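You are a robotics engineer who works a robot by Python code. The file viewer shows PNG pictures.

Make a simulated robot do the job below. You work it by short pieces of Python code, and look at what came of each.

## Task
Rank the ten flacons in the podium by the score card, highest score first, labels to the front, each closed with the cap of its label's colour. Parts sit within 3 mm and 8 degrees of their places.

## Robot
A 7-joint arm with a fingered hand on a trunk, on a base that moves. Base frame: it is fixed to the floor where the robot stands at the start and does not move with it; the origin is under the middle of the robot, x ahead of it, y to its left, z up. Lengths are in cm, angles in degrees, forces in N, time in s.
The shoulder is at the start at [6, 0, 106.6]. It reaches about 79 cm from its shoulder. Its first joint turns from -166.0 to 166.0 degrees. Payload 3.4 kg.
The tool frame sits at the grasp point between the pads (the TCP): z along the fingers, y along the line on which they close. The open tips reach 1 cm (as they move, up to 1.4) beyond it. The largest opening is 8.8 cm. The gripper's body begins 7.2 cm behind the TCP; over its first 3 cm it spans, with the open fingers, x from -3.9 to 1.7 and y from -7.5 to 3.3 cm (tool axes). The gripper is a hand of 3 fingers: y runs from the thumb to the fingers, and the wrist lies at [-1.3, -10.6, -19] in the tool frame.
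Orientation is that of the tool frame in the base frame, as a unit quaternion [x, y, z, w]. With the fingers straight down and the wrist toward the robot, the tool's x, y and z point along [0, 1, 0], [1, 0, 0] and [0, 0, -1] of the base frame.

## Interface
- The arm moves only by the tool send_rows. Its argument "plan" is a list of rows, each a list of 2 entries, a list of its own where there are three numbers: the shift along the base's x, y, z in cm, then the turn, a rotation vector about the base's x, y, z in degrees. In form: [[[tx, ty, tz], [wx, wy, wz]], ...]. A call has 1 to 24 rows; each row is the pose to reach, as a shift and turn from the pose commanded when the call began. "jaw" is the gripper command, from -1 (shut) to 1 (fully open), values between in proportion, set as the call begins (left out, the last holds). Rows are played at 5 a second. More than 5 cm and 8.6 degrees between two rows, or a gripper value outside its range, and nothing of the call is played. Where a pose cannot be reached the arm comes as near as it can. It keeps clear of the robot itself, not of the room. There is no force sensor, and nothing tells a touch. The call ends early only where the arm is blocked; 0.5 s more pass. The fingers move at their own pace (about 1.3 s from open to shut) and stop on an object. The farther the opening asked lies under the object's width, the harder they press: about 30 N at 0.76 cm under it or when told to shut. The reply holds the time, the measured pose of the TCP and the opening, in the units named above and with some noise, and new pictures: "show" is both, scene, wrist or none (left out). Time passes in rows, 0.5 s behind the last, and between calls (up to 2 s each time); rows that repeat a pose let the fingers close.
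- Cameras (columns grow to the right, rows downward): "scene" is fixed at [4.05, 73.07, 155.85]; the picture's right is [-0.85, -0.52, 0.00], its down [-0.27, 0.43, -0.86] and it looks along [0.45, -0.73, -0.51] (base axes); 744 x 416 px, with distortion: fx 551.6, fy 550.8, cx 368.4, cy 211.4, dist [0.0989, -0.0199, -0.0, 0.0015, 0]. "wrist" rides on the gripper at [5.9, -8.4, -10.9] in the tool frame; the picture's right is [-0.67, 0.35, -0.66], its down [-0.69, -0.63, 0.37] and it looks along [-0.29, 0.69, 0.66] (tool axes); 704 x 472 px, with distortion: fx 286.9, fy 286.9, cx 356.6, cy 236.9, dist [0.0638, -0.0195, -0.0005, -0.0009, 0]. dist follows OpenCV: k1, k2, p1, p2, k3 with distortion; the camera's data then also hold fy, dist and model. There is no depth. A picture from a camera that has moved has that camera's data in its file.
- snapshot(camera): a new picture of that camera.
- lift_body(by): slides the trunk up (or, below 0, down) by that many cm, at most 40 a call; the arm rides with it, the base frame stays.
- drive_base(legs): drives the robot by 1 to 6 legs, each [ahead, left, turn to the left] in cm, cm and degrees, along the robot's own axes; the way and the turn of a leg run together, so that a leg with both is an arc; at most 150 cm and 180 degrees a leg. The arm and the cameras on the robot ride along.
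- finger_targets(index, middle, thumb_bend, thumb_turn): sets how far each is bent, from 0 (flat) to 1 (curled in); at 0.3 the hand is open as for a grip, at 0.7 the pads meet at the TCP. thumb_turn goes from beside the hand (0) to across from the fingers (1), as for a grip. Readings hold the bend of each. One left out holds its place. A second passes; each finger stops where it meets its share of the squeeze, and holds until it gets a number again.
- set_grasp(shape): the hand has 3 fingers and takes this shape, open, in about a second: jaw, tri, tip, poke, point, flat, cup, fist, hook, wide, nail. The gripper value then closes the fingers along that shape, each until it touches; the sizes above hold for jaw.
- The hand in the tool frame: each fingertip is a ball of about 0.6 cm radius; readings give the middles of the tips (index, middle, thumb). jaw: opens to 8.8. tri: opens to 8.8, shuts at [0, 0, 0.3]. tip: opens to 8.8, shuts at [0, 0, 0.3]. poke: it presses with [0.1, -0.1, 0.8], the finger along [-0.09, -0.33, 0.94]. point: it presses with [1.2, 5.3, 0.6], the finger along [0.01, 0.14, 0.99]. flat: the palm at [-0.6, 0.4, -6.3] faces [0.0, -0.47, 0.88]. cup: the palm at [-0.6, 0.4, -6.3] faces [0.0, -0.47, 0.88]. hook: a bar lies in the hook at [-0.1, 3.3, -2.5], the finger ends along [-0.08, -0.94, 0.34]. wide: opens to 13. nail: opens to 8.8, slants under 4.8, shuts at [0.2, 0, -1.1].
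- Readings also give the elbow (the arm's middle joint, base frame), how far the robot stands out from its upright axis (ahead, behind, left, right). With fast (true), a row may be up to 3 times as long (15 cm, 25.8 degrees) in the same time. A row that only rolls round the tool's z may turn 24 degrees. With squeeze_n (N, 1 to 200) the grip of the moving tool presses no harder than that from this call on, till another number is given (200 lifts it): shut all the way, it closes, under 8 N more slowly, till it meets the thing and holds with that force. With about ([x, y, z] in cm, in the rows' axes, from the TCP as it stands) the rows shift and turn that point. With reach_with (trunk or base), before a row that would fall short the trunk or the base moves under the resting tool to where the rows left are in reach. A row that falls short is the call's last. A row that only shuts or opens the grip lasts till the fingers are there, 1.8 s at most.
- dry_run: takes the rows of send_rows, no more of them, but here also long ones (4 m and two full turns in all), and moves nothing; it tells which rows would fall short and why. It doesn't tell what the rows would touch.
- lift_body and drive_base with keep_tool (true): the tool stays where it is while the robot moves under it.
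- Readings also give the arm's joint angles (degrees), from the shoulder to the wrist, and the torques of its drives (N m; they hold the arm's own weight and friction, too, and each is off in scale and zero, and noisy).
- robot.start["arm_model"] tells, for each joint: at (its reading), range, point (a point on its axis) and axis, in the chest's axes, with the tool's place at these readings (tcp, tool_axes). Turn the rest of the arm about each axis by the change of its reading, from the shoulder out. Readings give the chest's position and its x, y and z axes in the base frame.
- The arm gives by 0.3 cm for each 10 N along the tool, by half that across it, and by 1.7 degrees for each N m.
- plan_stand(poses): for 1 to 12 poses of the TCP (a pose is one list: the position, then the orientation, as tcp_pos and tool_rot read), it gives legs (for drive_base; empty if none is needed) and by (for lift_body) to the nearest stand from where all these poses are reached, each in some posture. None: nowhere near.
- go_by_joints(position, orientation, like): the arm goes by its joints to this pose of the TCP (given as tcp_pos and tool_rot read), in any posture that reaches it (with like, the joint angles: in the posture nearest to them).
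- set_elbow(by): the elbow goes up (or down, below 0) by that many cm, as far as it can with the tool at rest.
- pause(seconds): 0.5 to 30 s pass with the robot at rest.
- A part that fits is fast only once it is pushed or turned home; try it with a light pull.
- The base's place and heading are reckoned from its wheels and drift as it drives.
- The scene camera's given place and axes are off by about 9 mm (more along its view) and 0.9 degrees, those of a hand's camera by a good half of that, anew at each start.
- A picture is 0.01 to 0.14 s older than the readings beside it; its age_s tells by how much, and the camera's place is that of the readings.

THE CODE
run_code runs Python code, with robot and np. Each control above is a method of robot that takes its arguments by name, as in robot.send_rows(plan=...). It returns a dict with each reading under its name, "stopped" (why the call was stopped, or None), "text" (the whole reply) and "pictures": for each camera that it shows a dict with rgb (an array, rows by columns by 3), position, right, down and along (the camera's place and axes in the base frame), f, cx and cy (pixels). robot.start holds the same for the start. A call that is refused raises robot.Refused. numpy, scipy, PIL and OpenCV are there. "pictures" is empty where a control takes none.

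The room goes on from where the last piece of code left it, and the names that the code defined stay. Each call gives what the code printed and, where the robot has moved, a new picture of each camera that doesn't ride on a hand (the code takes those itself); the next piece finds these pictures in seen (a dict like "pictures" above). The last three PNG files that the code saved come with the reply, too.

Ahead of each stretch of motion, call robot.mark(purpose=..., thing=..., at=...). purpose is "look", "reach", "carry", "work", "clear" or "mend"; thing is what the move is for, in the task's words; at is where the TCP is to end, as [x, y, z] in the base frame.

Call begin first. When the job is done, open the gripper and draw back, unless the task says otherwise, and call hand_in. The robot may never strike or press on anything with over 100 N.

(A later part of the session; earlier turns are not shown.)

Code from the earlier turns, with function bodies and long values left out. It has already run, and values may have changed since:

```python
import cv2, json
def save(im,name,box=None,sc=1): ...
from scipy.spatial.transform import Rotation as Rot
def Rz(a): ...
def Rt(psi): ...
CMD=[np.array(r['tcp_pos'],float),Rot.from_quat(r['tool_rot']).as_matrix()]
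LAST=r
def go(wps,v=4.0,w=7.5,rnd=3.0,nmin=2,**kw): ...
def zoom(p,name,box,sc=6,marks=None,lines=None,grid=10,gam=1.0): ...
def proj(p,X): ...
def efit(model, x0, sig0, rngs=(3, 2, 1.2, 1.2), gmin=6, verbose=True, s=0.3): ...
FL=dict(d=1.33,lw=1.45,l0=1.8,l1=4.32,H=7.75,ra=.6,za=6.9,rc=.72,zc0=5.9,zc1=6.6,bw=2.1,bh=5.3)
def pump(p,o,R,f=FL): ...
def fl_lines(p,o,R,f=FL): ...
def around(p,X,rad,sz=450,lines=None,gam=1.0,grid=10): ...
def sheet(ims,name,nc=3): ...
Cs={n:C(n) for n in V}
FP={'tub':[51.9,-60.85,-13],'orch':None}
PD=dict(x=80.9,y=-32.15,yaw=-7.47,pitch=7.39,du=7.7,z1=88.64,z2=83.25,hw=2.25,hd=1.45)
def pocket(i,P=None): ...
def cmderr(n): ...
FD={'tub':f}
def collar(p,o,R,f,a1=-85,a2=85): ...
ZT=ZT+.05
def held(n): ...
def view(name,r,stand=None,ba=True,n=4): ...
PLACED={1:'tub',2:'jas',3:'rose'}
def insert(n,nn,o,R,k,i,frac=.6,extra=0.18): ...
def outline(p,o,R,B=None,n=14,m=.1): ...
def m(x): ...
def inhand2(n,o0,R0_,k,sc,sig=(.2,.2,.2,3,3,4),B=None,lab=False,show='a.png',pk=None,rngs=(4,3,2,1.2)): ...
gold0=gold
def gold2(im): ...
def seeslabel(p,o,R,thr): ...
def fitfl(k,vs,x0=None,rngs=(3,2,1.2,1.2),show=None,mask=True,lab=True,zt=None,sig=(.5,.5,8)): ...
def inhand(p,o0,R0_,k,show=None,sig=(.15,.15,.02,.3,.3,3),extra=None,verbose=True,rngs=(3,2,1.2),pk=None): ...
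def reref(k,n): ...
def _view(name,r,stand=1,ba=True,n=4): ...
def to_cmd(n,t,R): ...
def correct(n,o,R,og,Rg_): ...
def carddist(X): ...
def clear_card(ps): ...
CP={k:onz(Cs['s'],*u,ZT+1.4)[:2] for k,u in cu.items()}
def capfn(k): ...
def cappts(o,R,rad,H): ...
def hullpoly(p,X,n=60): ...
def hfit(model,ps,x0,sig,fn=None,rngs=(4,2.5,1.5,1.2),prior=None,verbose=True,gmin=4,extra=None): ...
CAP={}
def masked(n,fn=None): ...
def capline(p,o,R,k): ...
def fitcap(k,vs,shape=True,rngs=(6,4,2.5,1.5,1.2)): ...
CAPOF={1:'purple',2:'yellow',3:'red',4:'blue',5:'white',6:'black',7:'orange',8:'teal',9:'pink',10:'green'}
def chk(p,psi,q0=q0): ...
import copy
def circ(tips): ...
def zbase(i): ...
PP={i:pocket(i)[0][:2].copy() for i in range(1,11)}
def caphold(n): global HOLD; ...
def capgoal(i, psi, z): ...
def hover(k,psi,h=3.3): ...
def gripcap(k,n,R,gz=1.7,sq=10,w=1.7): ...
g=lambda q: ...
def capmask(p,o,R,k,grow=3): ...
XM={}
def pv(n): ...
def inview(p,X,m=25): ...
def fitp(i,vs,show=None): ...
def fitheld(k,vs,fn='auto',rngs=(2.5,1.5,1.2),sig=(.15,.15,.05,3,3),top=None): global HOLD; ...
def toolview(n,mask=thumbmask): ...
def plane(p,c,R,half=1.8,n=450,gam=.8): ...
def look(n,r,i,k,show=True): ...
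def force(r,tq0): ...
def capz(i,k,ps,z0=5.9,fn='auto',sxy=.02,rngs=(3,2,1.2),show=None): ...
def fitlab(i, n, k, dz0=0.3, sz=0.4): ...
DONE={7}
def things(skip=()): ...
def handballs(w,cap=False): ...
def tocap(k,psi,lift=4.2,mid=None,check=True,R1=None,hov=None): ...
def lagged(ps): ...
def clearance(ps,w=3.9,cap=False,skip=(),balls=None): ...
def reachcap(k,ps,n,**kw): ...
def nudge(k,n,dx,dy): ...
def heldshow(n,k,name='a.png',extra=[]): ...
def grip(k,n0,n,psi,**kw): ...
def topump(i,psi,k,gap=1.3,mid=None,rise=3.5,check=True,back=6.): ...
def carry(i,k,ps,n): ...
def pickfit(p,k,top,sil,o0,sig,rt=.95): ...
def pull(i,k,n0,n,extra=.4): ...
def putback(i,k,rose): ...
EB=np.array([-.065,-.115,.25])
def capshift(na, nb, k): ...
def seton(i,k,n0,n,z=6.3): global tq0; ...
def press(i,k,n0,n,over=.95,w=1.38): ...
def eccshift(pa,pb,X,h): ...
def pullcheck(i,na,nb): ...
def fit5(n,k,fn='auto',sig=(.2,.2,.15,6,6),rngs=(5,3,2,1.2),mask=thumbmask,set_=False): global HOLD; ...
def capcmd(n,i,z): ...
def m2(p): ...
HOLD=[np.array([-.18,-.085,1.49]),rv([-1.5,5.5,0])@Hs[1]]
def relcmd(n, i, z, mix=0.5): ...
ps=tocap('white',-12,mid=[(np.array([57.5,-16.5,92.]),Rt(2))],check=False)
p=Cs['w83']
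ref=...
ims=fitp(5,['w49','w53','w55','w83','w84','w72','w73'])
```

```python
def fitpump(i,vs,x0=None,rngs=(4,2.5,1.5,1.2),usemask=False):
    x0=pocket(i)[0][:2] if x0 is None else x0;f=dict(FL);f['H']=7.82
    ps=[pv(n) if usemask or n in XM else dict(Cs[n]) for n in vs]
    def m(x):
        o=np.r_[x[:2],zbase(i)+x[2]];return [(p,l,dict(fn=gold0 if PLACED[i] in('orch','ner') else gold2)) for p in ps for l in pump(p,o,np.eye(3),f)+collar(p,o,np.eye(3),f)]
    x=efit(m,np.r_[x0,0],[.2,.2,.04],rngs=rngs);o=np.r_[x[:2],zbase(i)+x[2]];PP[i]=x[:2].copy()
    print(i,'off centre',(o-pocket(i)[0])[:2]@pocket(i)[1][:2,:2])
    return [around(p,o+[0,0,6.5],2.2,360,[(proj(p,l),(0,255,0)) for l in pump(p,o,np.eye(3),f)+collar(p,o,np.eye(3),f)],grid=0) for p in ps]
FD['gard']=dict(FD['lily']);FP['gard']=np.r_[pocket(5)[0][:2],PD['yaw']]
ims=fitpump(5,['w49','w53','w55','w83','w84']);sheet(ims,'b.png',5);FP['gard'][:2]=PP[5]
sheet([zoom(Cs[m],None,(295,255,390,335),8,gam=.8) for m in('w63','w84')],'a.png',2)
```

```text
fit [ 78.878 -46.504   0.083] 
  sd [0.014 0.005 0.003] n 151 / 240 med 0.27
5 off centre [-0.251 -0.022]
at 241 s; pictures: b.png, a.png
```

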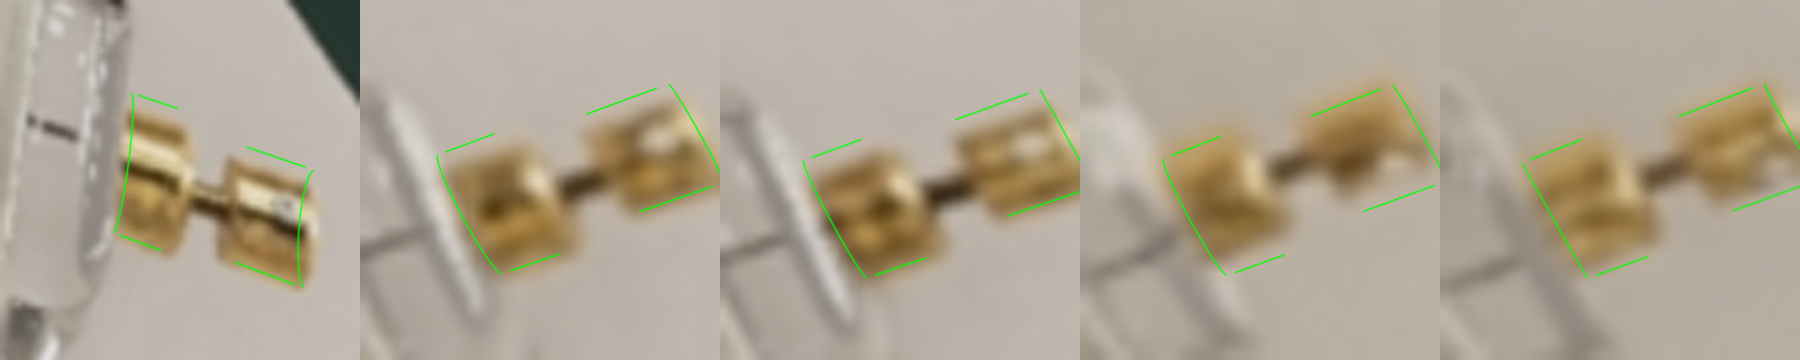

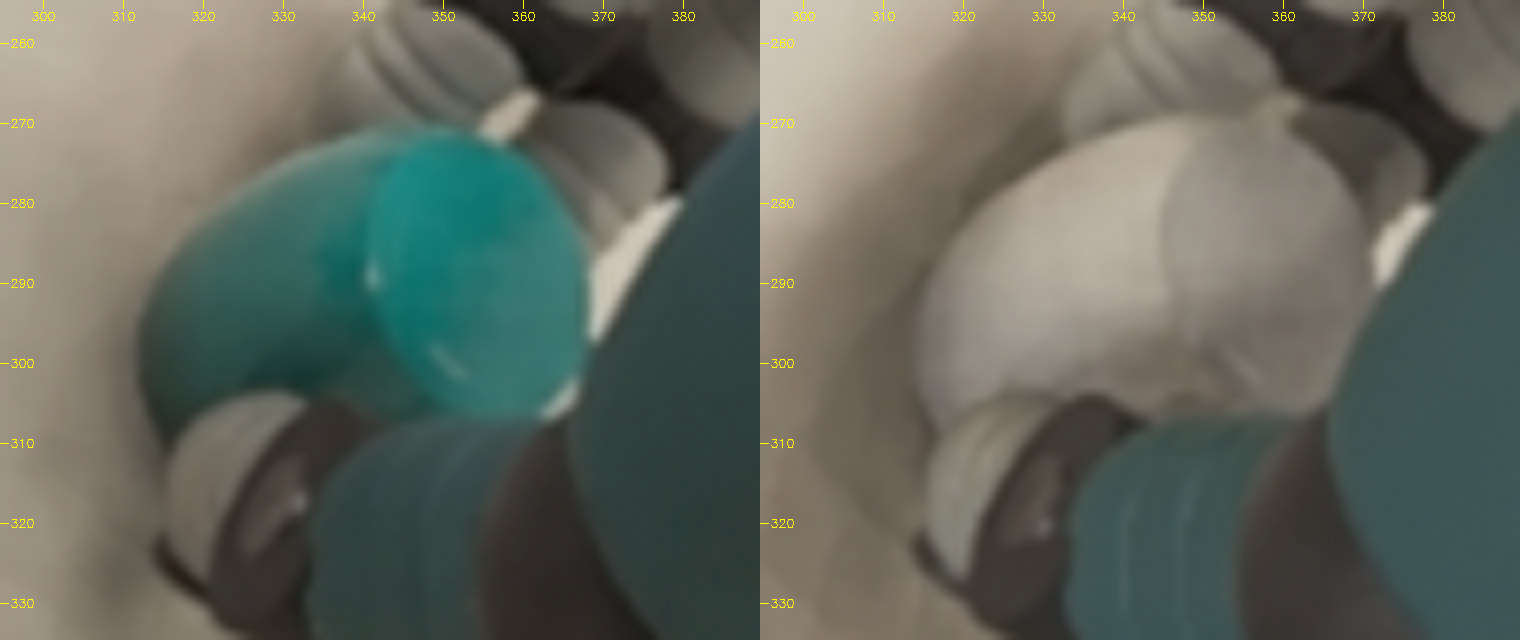

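```python
HOLD[0][:]=[-.14,.03,1.48]
of=np.r_[pocket(5)[0][:2],zbase(5)];Rf=Rz(PD['yaw'])
def rim(i): 
    c,R=pocket(i);return np.array([[-1,1],[-1,-1],[1,-1],[1,1],[-1,1]])*[PD['hd'],PD['hw']]@R[:2,:2].T+c[:2],c[2]
def rimline(p,i):
    xy,z=rim(i);return (proj(p,np.c_[xy,np.full(5,z)]),(255,255,0))
ims=[around(Cs[n],of+[0,0,4.5],4.6,450,fl_lines(Cs[n],of,Rf,FD['gard'])+[rimline(Cs[n],5)],grid=0) for n in['w46','w47','w49','w52','w53','w55','w83','w84']]
sheet(ims,'a.png',4)
```

```text
at 241 s; pictures: a.png
```

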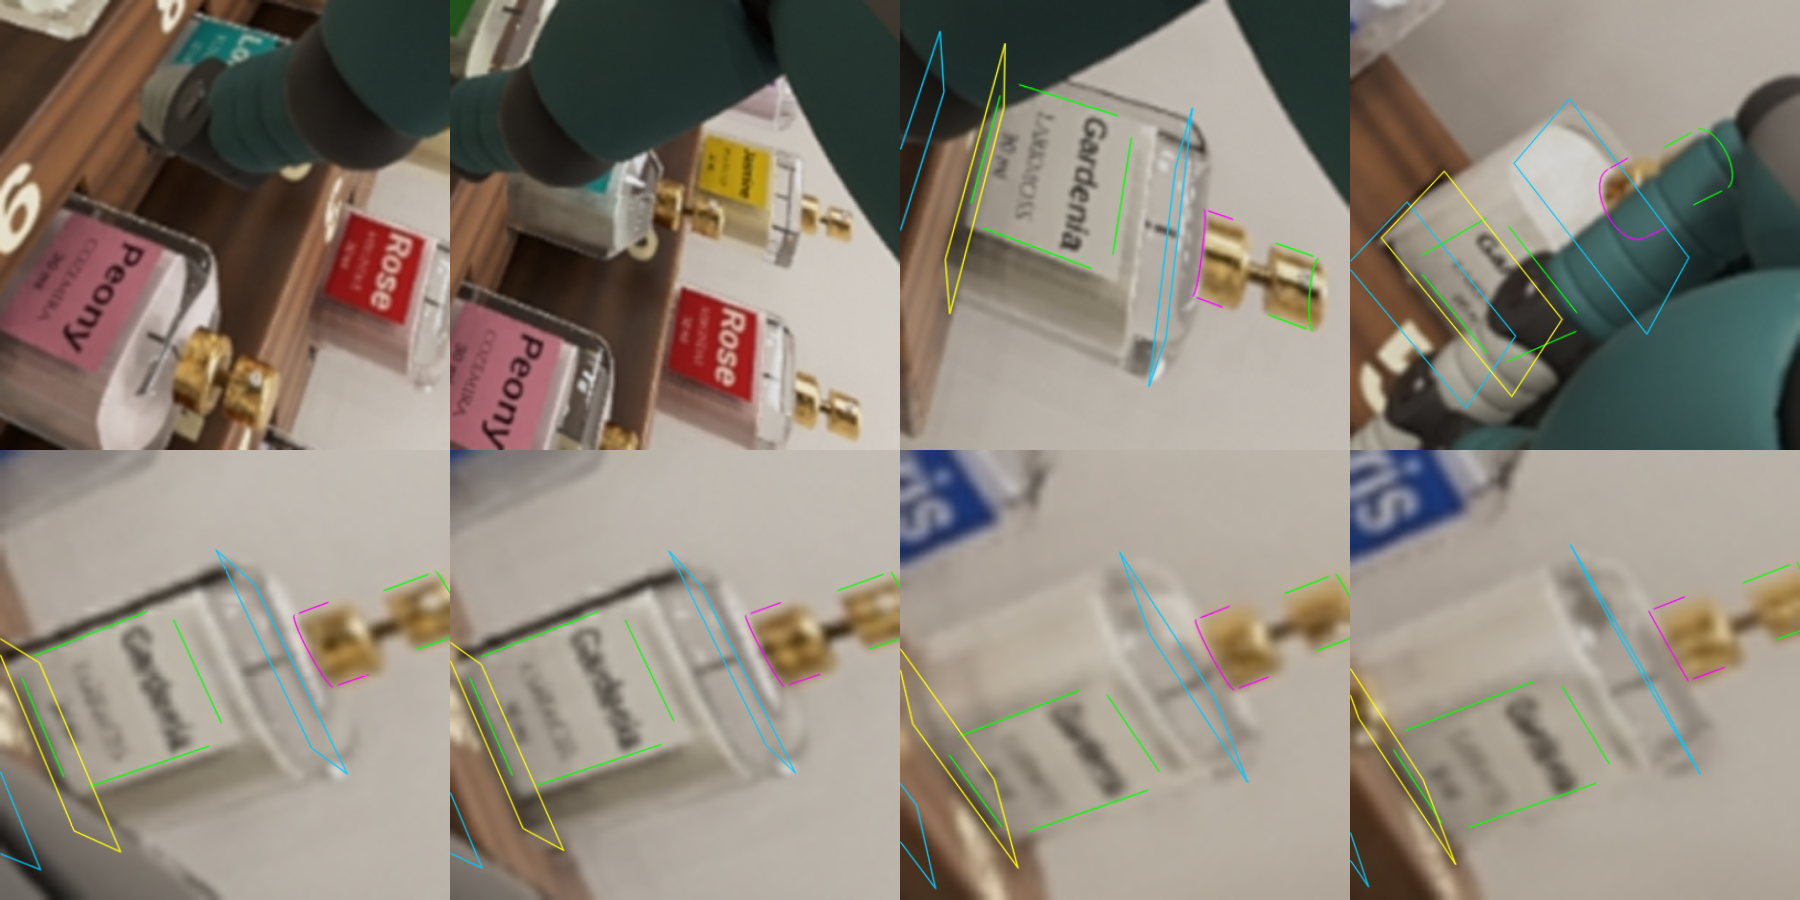

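```python
ims=fitpump(5,['w49','w53','w55','w83','w84'],x0=pocket(5)[0][:2]+[-.02,-.1],rngs=(2,1.5,1.2));sheet(ims,'b.png',5);FP['gard'][:2]=PP[5]
ps=topump(5,-14,'white',back=9,rise=6,mid=[(np.array([54,-21.5,92.]),Rt(-12))])
```

```text
fit [ 79.026 -46.695   0.075] 
  sd [0.013 0.006 0.003] n 157 / 240 med 0.22
5 off centre [-0.079 -0.192]
rows 17 {'table': -0.29, 'p5': 0.73, 'tulip': 2.43, 'b5': 3.08, 'card': 3.89, 'p4': 4.17}
every row is in reach
fingertips at the last pose, as now bent (base frame): [[80.7, -46.4, 97.8], [80.3, -47.8, 97.8], [77.5, -46.1, 97.9]]
at 241 s; pictures: scene, b.png
```

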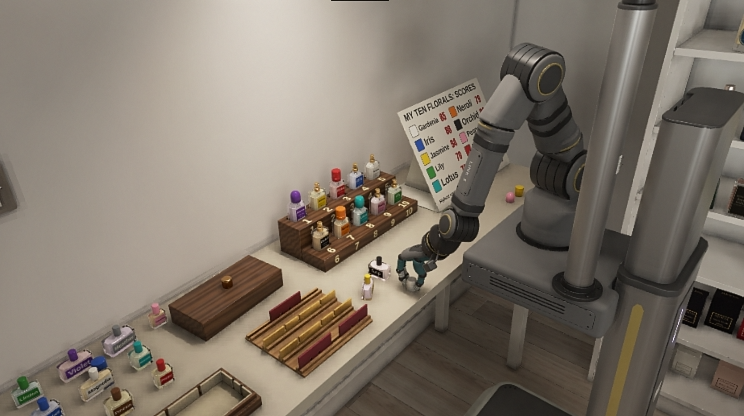

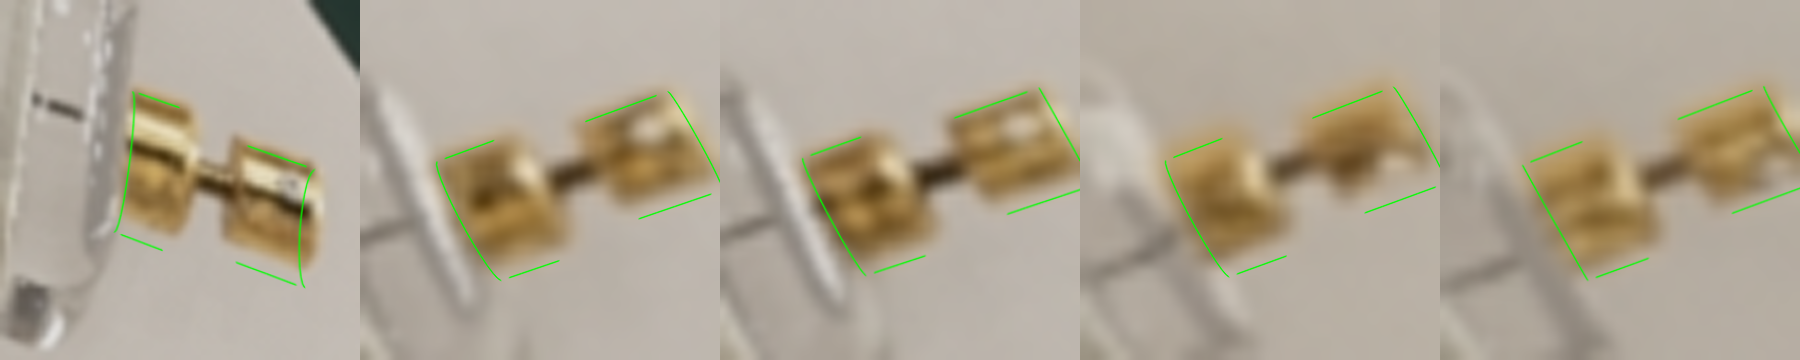

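```python
def fitpump(i,vs,x0=None,rngs=(3,2,1.5,1.2),usemask=False,dr=-.05):
    x0=PP[i] if x0 is None else x0
    ps=[pv(n) if usemask or n in XM else dict(Cs[n]) for n in vs]
    def mk(x,j):
        f=dict(FL);f['H']=7.82;f['ra']=.6+x[3+j];f['rc']=.752+x[3+j];return np.r_[x[:2],zbase(i)+x[2]],f
    def m(x):
        out=[]
        for j,p in enumerate(ps):
            o,f=mk(x,j);out+=[(p,l,dict(fn=gold0 if PLACED[i] in('orch','ner') else gold2)) for l in pump(p,o,np.eye(3),f)+collar(p,o,np.eye(3),f)]
        return out
    x=efit(m,np.r_[x0,0,[dr]*len(ps)],[.2,.2,.04]+[.05]*len(ps),rngs=rngs);PP[i]=x[:2].copy()
    print(i,'off centre',(PP[i]-pocket(i)[0][:2])@pocket(i)[1][:2,:2]);ims=[]
    for j,p in enumerate(ps):
        o,f=mk(x,j);ims.append(around(p,o+[0,0,6.5],2.2,360,[(proj(p,l),(0,255,0)) for l in pump(p,o,np.eye(3),f)+collar(p,o,np.eye(3),f)],grid=0))
    return ims
ims=fitpump(5,['w49','w53','w55','w83','w84'],x0=np.array([78.98,-46.58]));sheet(ims,'b.png',5);FP['gard'][:2]=PP[5]
ps=topump(5,-14,'white',back=9,rise=6,mid=[(np.array([54,-21.5,92.]),Rt(-12))],check=False)
r=carry(5,'white',ps,'w85');save(Cs['w85']['rgb'],'w.png',sc=2)
```

```text
fit [ 79.052 -46.575   0.076  -0.095  -0.127  -0.126  -0.087  -0.121] 
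  sd [0.011 0.004 0.003 0.005 0.009 0.008 0.015 0.01 ] n 221 / 240 med 0.21
5 off centre [-0.068 -0.07 ]
rows 17 {'table': -0.29, 'p5': 0.73, 'tulip': 2.43, 'b5': 3.08, 'card': 4.01, 'p4': 4.1}
t 245.3 tcp [79.16, -46.28, 98.18] err [0.044 0.036 0.209] rerr [0.181 0.195 0.283] w 1.72 q [-12.9, 24.3, -18.9, 95.6, 12.5, 24.6, -5.1] 
   tips [[0.65, 1.44, 0.27], [-0.91, 1.41, 0.3], [-0.05, -1.66, 0.3]] tq [-0.05, -10.37, -0.66, -4.73, 0.06, -0.53, 0.02] chestz 106.68
he [ 0.239 -0.287 -1.118  0.428 -0.144  0.375] +- [0.016 0.015 0.041 0.029 0.032 0.025] stand {0: array([-0.125, -0.165,  0.199]), 2: array([-0.035, -0.004, -0.033])} cost 176.6195062585399
tips [[1.0, 0.7], [-2.4, -0.3], [-2.7, 1.3], [-0.7, 0.3], [-0.9, 0.8], [2.1, -1.1]]
w85 2 [ 0.024 -0.002 -0.006 -0.004 -0.017  0.011]
ZT 80.136 pod 81.047 -31.851 -7.45
(array([-0.069, -0.007,  0.336]), array([0.332, 0.156, 0.202])) (array([-0.102, -0.019]), np.float64(1.6416565330465578), array([ 62.728, 119.475, -88.177]))
fit [ 79.089 -46.661  -7.145   1.469   4.362   1.413   1.362   7.8  ] 
  sd [0.014 0.009 0.349 0.032 0.028 0.013 0.014 0.02 ] n 41 / 78 med 0.12
5 gard off pocket centre [-0.021 -0.15 ] yaw 0.30755772490635724
pump single [ 79.089 -46.661] before [ 79.052 -46.575]
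at 245 s; pictures: scene, b.png, a.png, w.png
```

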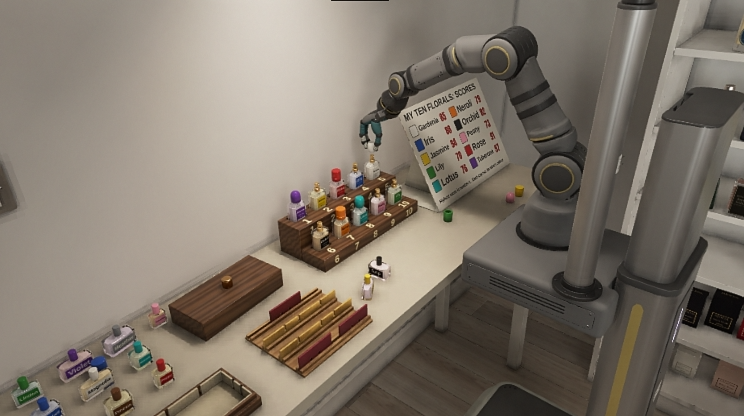

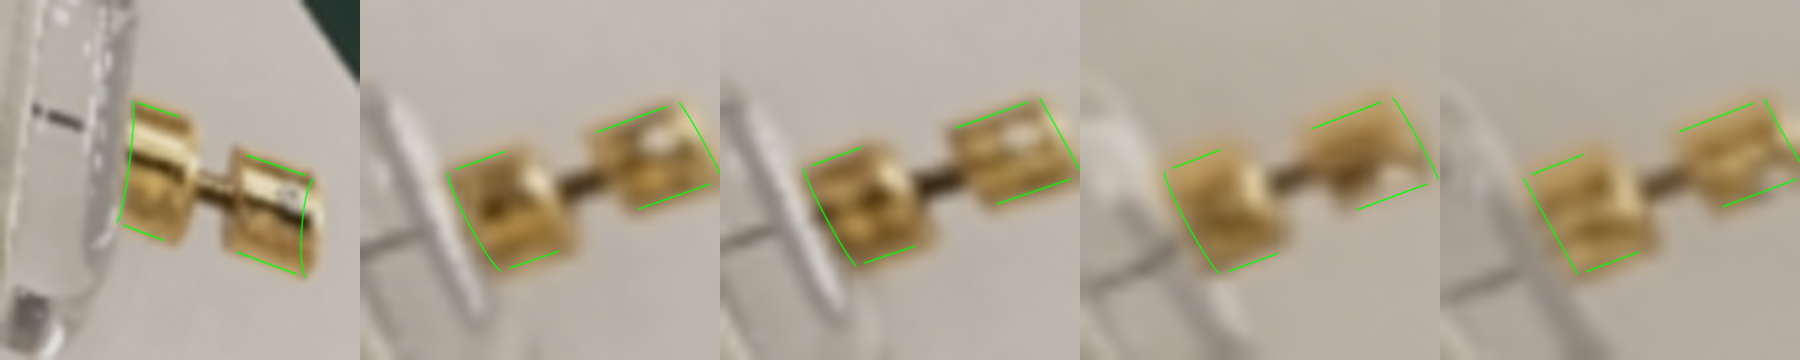

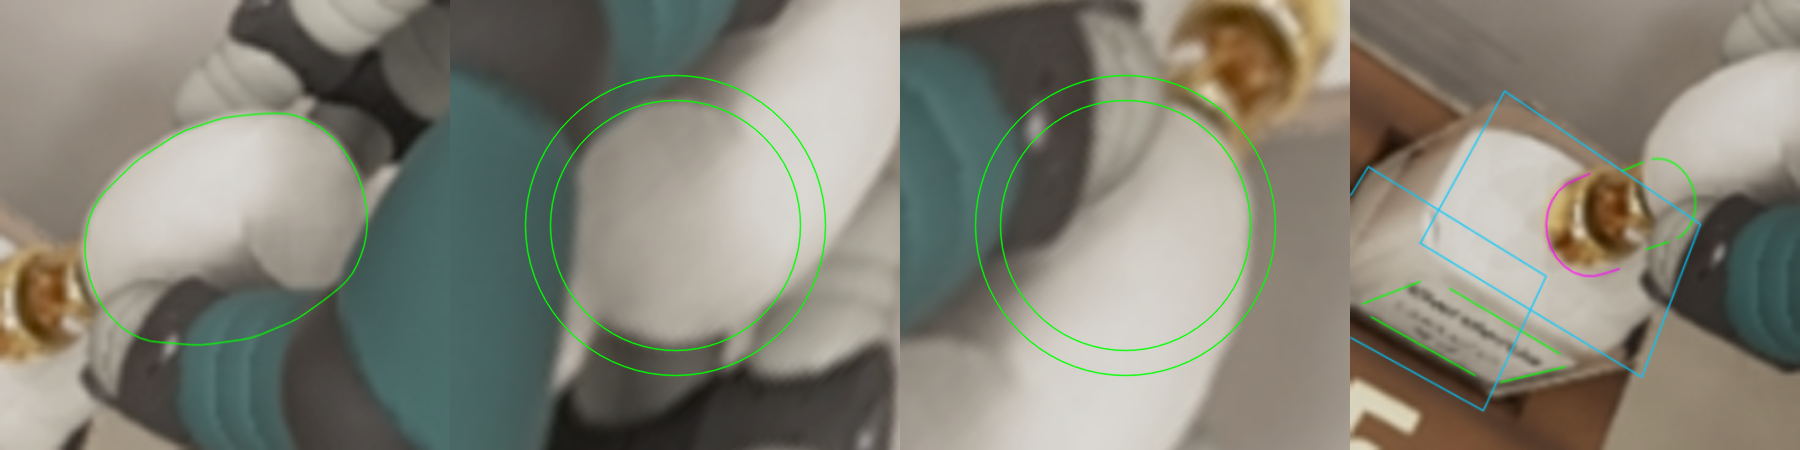

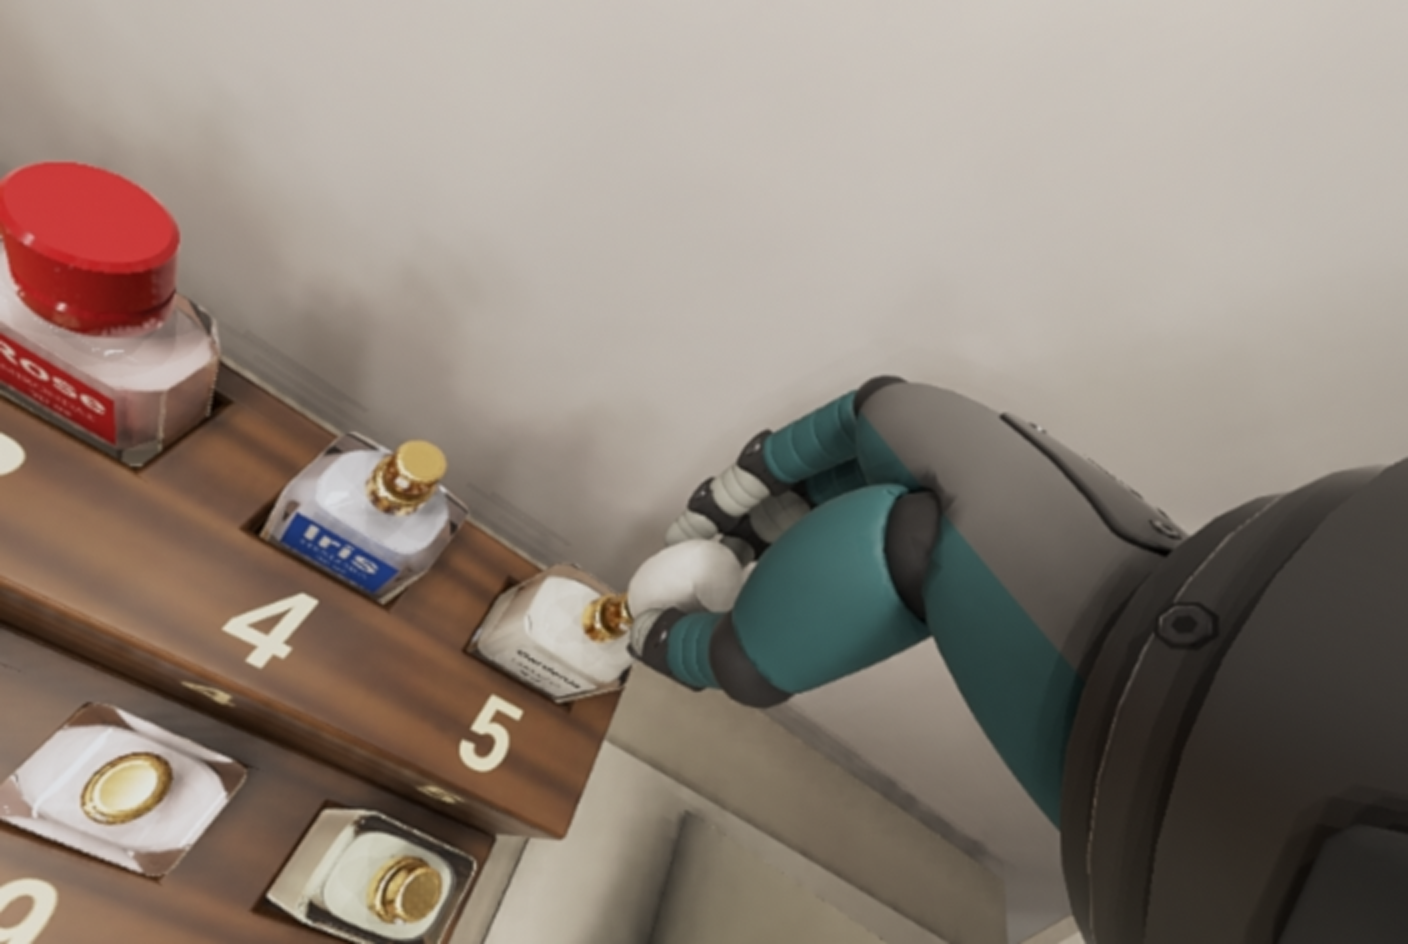

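```python
ims=fitpump(5,['w85'],x0=np.array([79.05,-46.58]),dr=-.1);a=PP[5].copy()
ims+=fitpump(5,['w85','w49','w53','w55','w83','w84'],x0=np.array([79.05,-46.58]),dr=-.1)[:1];print(a,PP[5])
sheet([cv2.resize(i,(600,600)) for i in ims],'b.png',2)
for i,vs in {4:['w85','w52','w53'],9:['w52','w85'],10:['w52'],8:['w52','w56'],3:['w52','w56'],2:['w83','w50','w53'],6:['w56','w64','w65','w83']}.items():
    old=PP[i].copy();fitpump(i,vs)
    if i in DONE: PP[i]=old
sheet([zoom(Cs[m],None,(295,255,390,335),8,gam=1.3,lines=[capline(toolview(m),*HOLD,'white')]) for m in('w84','w85')],'a.png',2)
```

```text
fit [ 79.118 -46.552   0.001  -0.096] 
  sd [0.018 0.021 0.04  0.006] n 26 / 48 med 0.09
5 off centre [-0.006 -0.038]
fit [ 79.115 -46.557   0.073  -0.087  -0.092  -0.126  -0.124  -0.121  -0.187] 
  sd [0.006 0.003 0.003 0.005 0.005 0.009 0.008 0.011 0.013] n 245 / 288 med 0.2
5 off centre [-0.009 -0.043]
[ 79.118 -46.552] [ 79.115 -46.557]
fit [ 80.065 -39.32    0.049   0.008  -0.027  -0.086] 
  sd [0.007 0.003 0.006 0.003 0.004 0.009] n 140 / 144 med 0.24
4 off centre [-0.006 -0.138]
fit [ 72.408 -38.296  -0.001   0.012   0.062] 
  sd [0.004 0.002 0.013 0.004 0.003] n 70 / 96 med 0.29
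9 off centre [ 0.057 -0.117]
fit [ 71.457 -45.569   0.006   0.033] 
  sd [0.022 0.017 0.039 0.005] n 40 / 48 med 0.33
10 off centre [ 0.057 -0.056]
fit [ 73.37  -30.934   0.054  -0.054  -0.044] 
  sd [0.004 0.003 0.007 0.003 0.003] n 80 / 96 med 0.32
8 off centre [ 0.056 -0.088]
fit [ 81.016 -31.908  -0.008  -0.023  -0.022] 
  sd [0.008 0.003 0.007 0.003 0.004] n 67 / 96 med 0.17
3 off centre [-0.024 -0.061]
fit [ 81.853 -24.523   0.068  -0.095  -0.066  -0.097] 
  sd [0.012 0.006 0.004 0.009 0.008 0.01 ] n 134 / 144 med 0.2
2 off centre [-0.151 -0.025]
fit [ 75.263 -16.248   0.034   0.002  -0.017  -0.013  -0.034] 
  sd [0.005 0.005 0.007 0.004 0.006 0.006 0.007] n 173 / 192 med 0.25
6 off centre [ 0.028 -0.069]
at 245 s; pictures: b.png, a.png
```

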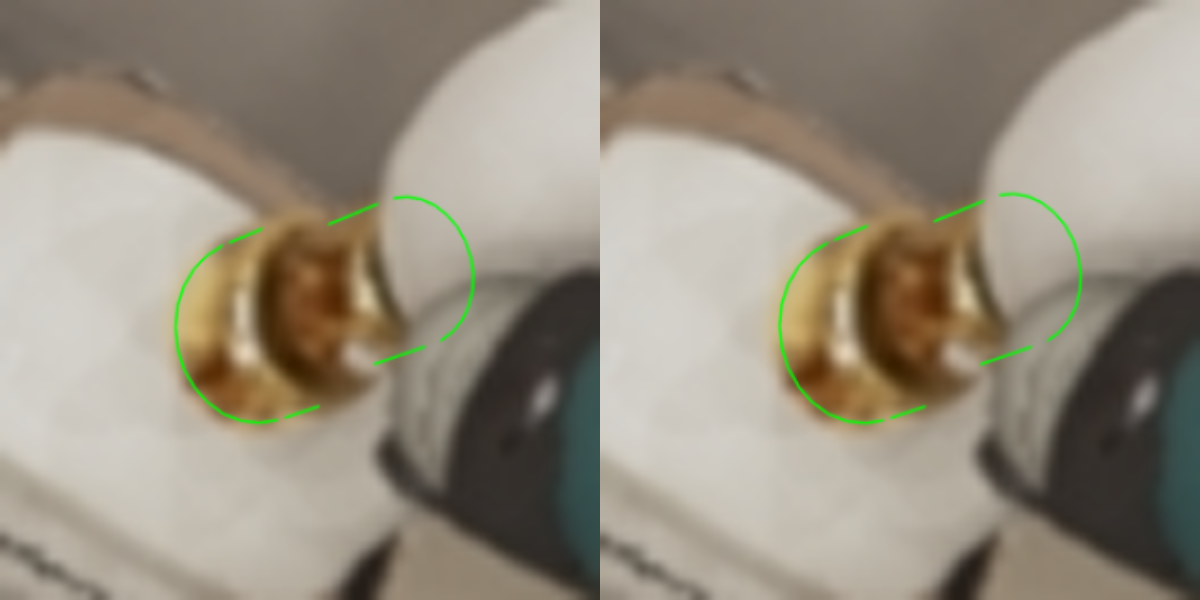

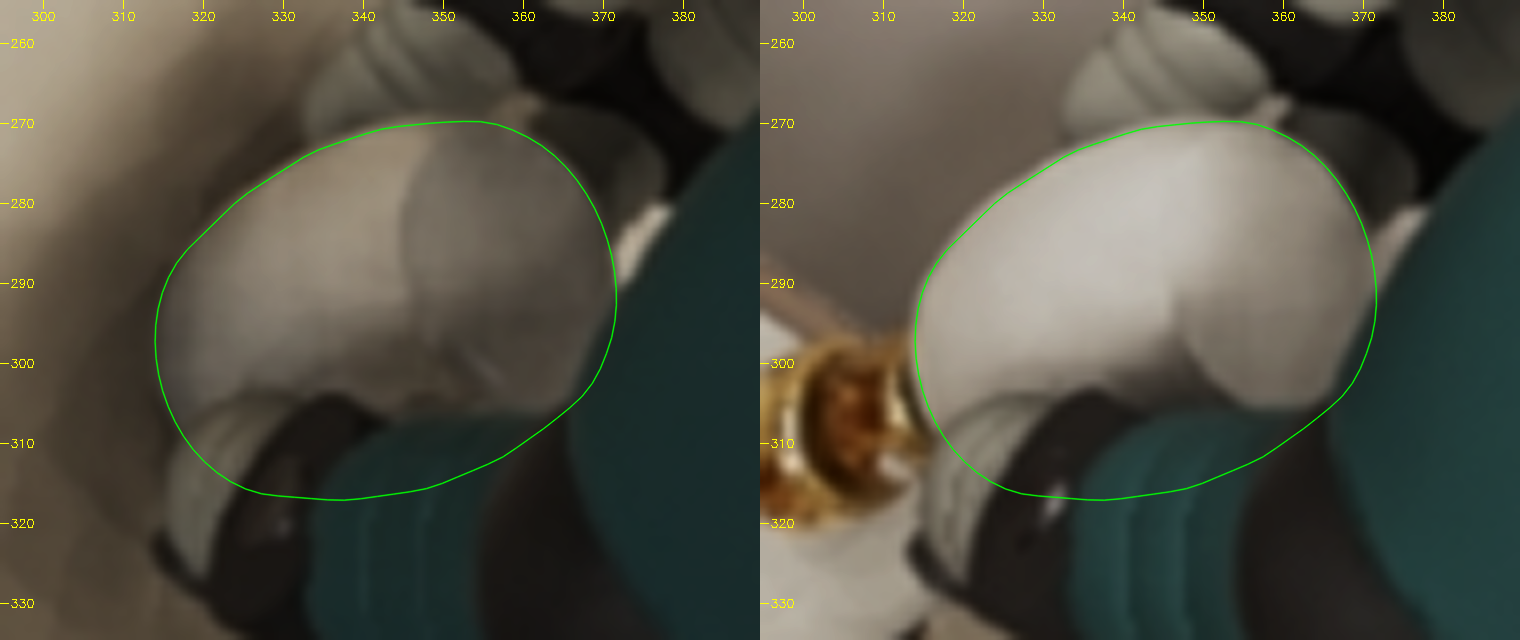

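```python
PP[5]=np.array([79.116,-46.555]);FP['gard'][:2]=PP[5];HOLD[0][:]=[-.125,.015,1.48]
EB0=EB.copy();EB=np.array([-.06,-.02,.27])
tq0=np.array(LAST['joint torques']);of=np.r_[PP[5],zbase(5)]
c1=relcmd('w85',5,8.35);c2=relcmd('w85',5,7.0);print(c1[0]-CMD[0],np.degrees(Rot.from_matrix(c1[1]@CMD[1].T).as_rotvec()))
r=go([c1,c2],v=.85,rnd=.3);print('F',force(r,tq0))
view('w86',r);print(held('w86')[0]-of,cmderr('w86'))
def collarshow(n,i,k,dr):
    p=Cs[n];f=dict(FL);f['rc']=.752+dr;of=np.r_[PP[i],zbase(i)]
    return zoom(p,None,(295,255,390,335),8,gam=1.,lines=[capline(p,*held(n),k)]+[(proj(p,l),(255,0,255)) for l in collar(p,of,np.eye(3),f)])
sheet([collarshow(n,5,'white',-.095) for n in('w85','w86')],'a.png',2)
```

```text
[ 0.074 -0.1   -0.803] [-0.332 -0.157  0.   ]
t 247.0 tcp [79.31, -46.52, 96.0] err [ 0.12  -0.104  0.183] rerr [0.081 0.16  0.191] w 1.76 q [-11.9, 26.4, -17.7, 97.0, 13.3, 20.7, -6.0] 
   tips [[0.41, 1.46, 0.44], [-0.96, 1.38, 0.32], [0.0, -1.69, 0.36]] tq [-0.08, -9.95, -0.74, -4.96, 0.02, -0.49, 0.04] chestz 106.68
F 0.2992994541493373
he [ 0.241 -0.283 -1.115  0.427 -0.145  0.377] +- [0.016 0.015 0.041 0.029 0.032 0.025] stand {0: array([-0.119, -0.161,  0.196]), 2: array([-0.029, -0.005, -0.036])} cost 179.4752970167515
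tips [[1.1, 0.7], [-2.4, -0.3], [-2.7, 1.3], [-0.7, 0.3], [-0.9, 0.9], [2.1, -1.0]]
w86 2 [ 0.094 -0.052  0.018 -0.022 -0.042 -0.005]
ZT 80.134 pod 81.049 -31.850 -7.46
[ 0.036 -0.081  6.96 ] (array([-0.032, -0.09 ,  0.263]), array([0.147, 0.016, 0.154]))
at 247 s; pictures: scene, a.png
```

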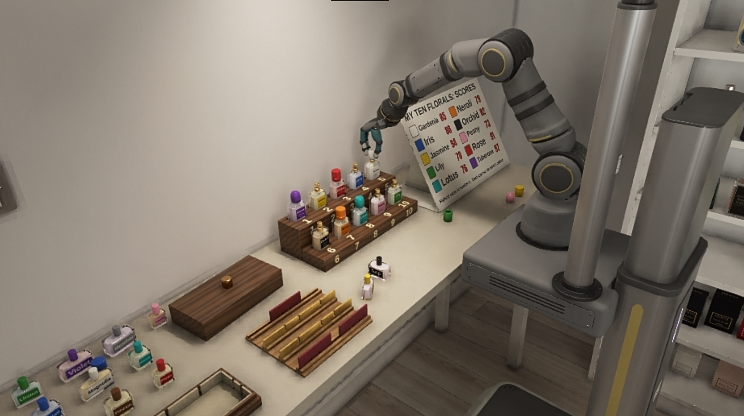

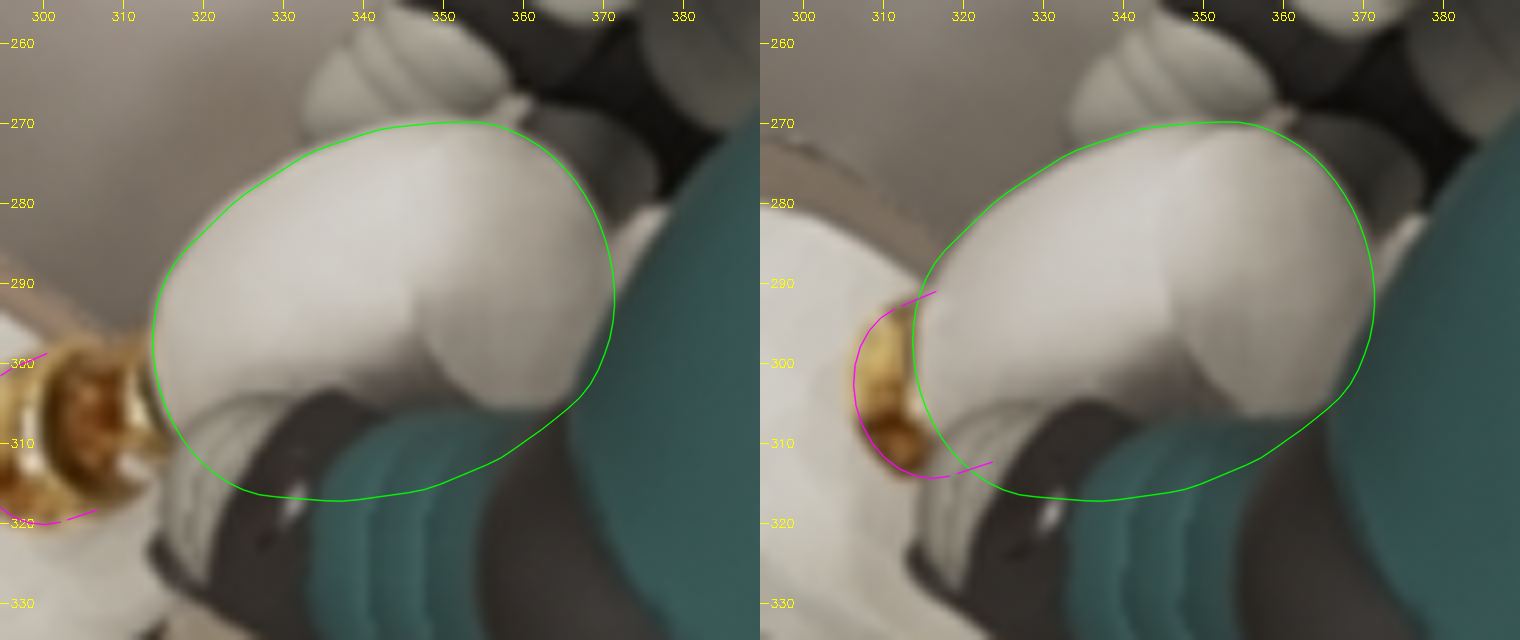

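```python
HOLD[0][:]=[-.17,.0,1.48]
c1=relcmd('w86',5,6.9,mix=.9);c2=relcmd('w86',5,6.3,mix=.9);print(c1[0]-CMD[0])
r=go([c1,c2],v=.3,rnd=.03);print('F',force(r,tq0))
view('w87',r);print(held('w87')[0]-of,cmderr('w87'))
sheet([collarshow(n,5,'white',-.095) for n in('w86','w87')],'a.png',2)
```

```text
[-0.004  0.11  -0.062]
t 248.6 tcp [79.16, -46.36, 95.23] err [-0.026 -0.054  0.074] rerr [-0.033 -0.072  0.192] w 1.77 q [-11.8, 27.0, -17.3, 97.6, 13.6, 19.5, -6.2] 
   tips [[0.55, 1.43, 0.27], [-0.97, 1.53, 0.44], [0.0, -1.69, 0.36]] tq [0.28, -10.25, -0.56, -4.91, 0.05, -0.45, 0.01] chestz 106.68
F 0.017533093542267175
he [ 0.242 -0.281 -1.113  0.427 -0.146  0.378] +- [0.016 0.014 0.041 0.029 0.032 0.025] stand {0: array([-0.115, -0.158,  0.194]), 2: array([-0.026, -0.006, -0.038])} cost 180.6547712377029
tips [[1.1, 0.8], [-2.3, -0.3], [-2.7, 1.3], [-0.7, 0.4], [-0.9, 0.9], [2.2, -1.0]]
w87 2 [ 0.055 -0.043  0.012 -0.014 -0.022 -0.01 ]
ZT 80.133 pod 81.052 -31.852 -7.46
[-0.022 -0.008  6.232] (array([-0.06 , -0.087,  0.196]), array([-0.022, -0.097,  0.194]))
at 249 s; pictures: scene, a.png
```

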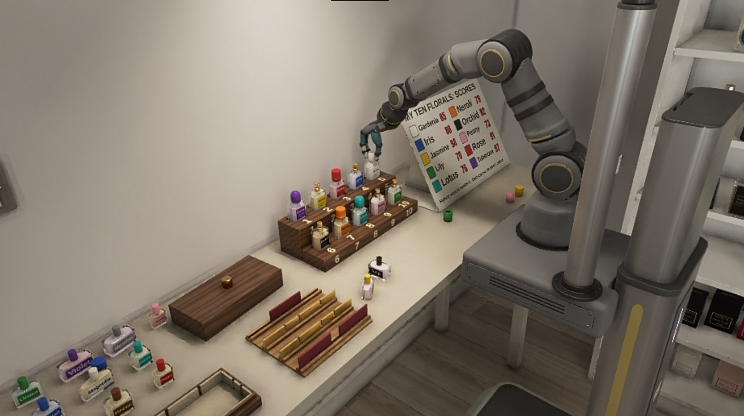

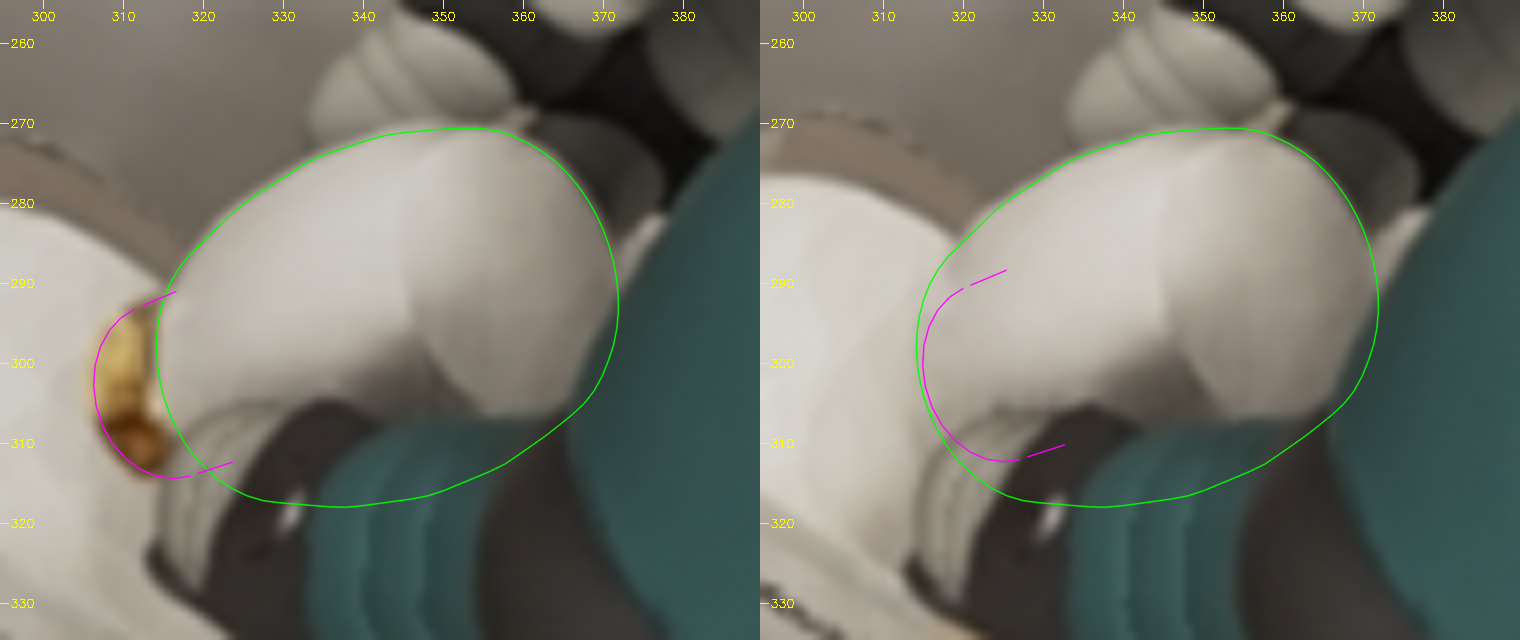

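```python
F_,x=press(5,'white','w87','w88',w=1.25)
sheet([collarshow(n,5,'white',-.095) for n in('w87','w88')],'c.png',2)
if F_>8:
    d=pull(5,'white','w88','w89',.35);pullcheck(5,'w88','w89')
```

```text
t 250.4 tcp [79.16, -46.19, 94.67] err [-0.026  0.116  0.799] rerr [-0.092 -0.554  0.192] w 1.69 q [-11.3, 27.6, -16.6, 98.0, 14.0, 18.0, -6.5] 
   tips [[0.61, 1.3, 0.27], [-1.01, 1.33, 0.3], [-0.04, -1.53, 0.22]] tq [0.45, -4.0, -0.8, -1.0, -0.23, 0.74, -0.08] chestz 106.61
F 11.341163680480529
he [ 0.243 -0.277 -1.111  0.427 -0.147  0.378] +- [0.016 0.014 0.041 0.029 0.032 0.025] stand {0: array([-0.109, -0.155,  0.189]), 2: array([-0.023, -0.008, -0.04 ])} cost 184.66926644167916
tips [[1.1, 0.8], [-2.3, -0.2], [-2.7, 1.4], [-0.7, 0.4], [-0.9, 1.0], [2.1, -0.9]]
w88 2 [ 0.05  -0.103  0.054 -0.041 -0.007  0.03 ]
ZT 80.131 pod 81.053 -31.853 -7.46
(array([-0.039, -0.074,  0.832]), array([ 0.033, -0.424,  0.16 ]))
hfit [0.004 0.006 5.897 0.028] sd [0.016 0.018 0.023 0.013] n 25 med 0.21
t 252.0 tcp [79.2, -46.35, 95.15] err [ 0.014 -0.044  0.197] rerr [-0.123 -0.142  0.192] w 1.75 q [-11.7, 27.1, -17.2, 97.7, 13.5, 19.3, -6.1] 
   tips [[0.53, 1.42, 0.29], [-0.87, 1.41, 0.42], [-0.02, -1.63, 0.24]] tq [-0.1, -10.99, -0.74, -5.37, 0.03, -0.55, 0.04] chestz 106.56
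F -1.3394284635548284
he [ 0.24  -0.278 -1.111  0.426 -0.147  0.375] +- [0.016 0.014 0.041 0.029 0.032 0.025] stand {0: array([-0.111, -0.156,  0.189]), 2: array([-0.027, -0.01 , -0.038])} cost 186.60339905329639
tips [[1.1, 0.7], [-2.3, -0.3], [-2.7, 1.3], [-0.7, 0.4], [-0.9, 1.0], [2.1, -0.9]]
w89 2 [-0.088 -0.016 -0.004 -0.012  0.037  0.025]
ZT 80.131 pod 81.053 -31.854 -7.46
rise of tool [ 0.001 -0.009  0.451]
fit [ 79.083 -46.666  -6.703   0.026] 
  sd [0.029 0.048 0.348 0.086] n 28 / 40 med 0.09
fit [ 79.126 -46.64   -5.982  -0.465] 
  sd [0.03  0.048 0.339 0.089] n 33 / 40 med 0.27
flacon rose [ 0.043  0.026  0.72  -0.491]
5 {'number': (0.037, 0.997), 'label': (0.264, 0.883), 'cap': (0.375, 0.97)}
at 252 s; pictures: scene, b.png, c.png, a.png
```

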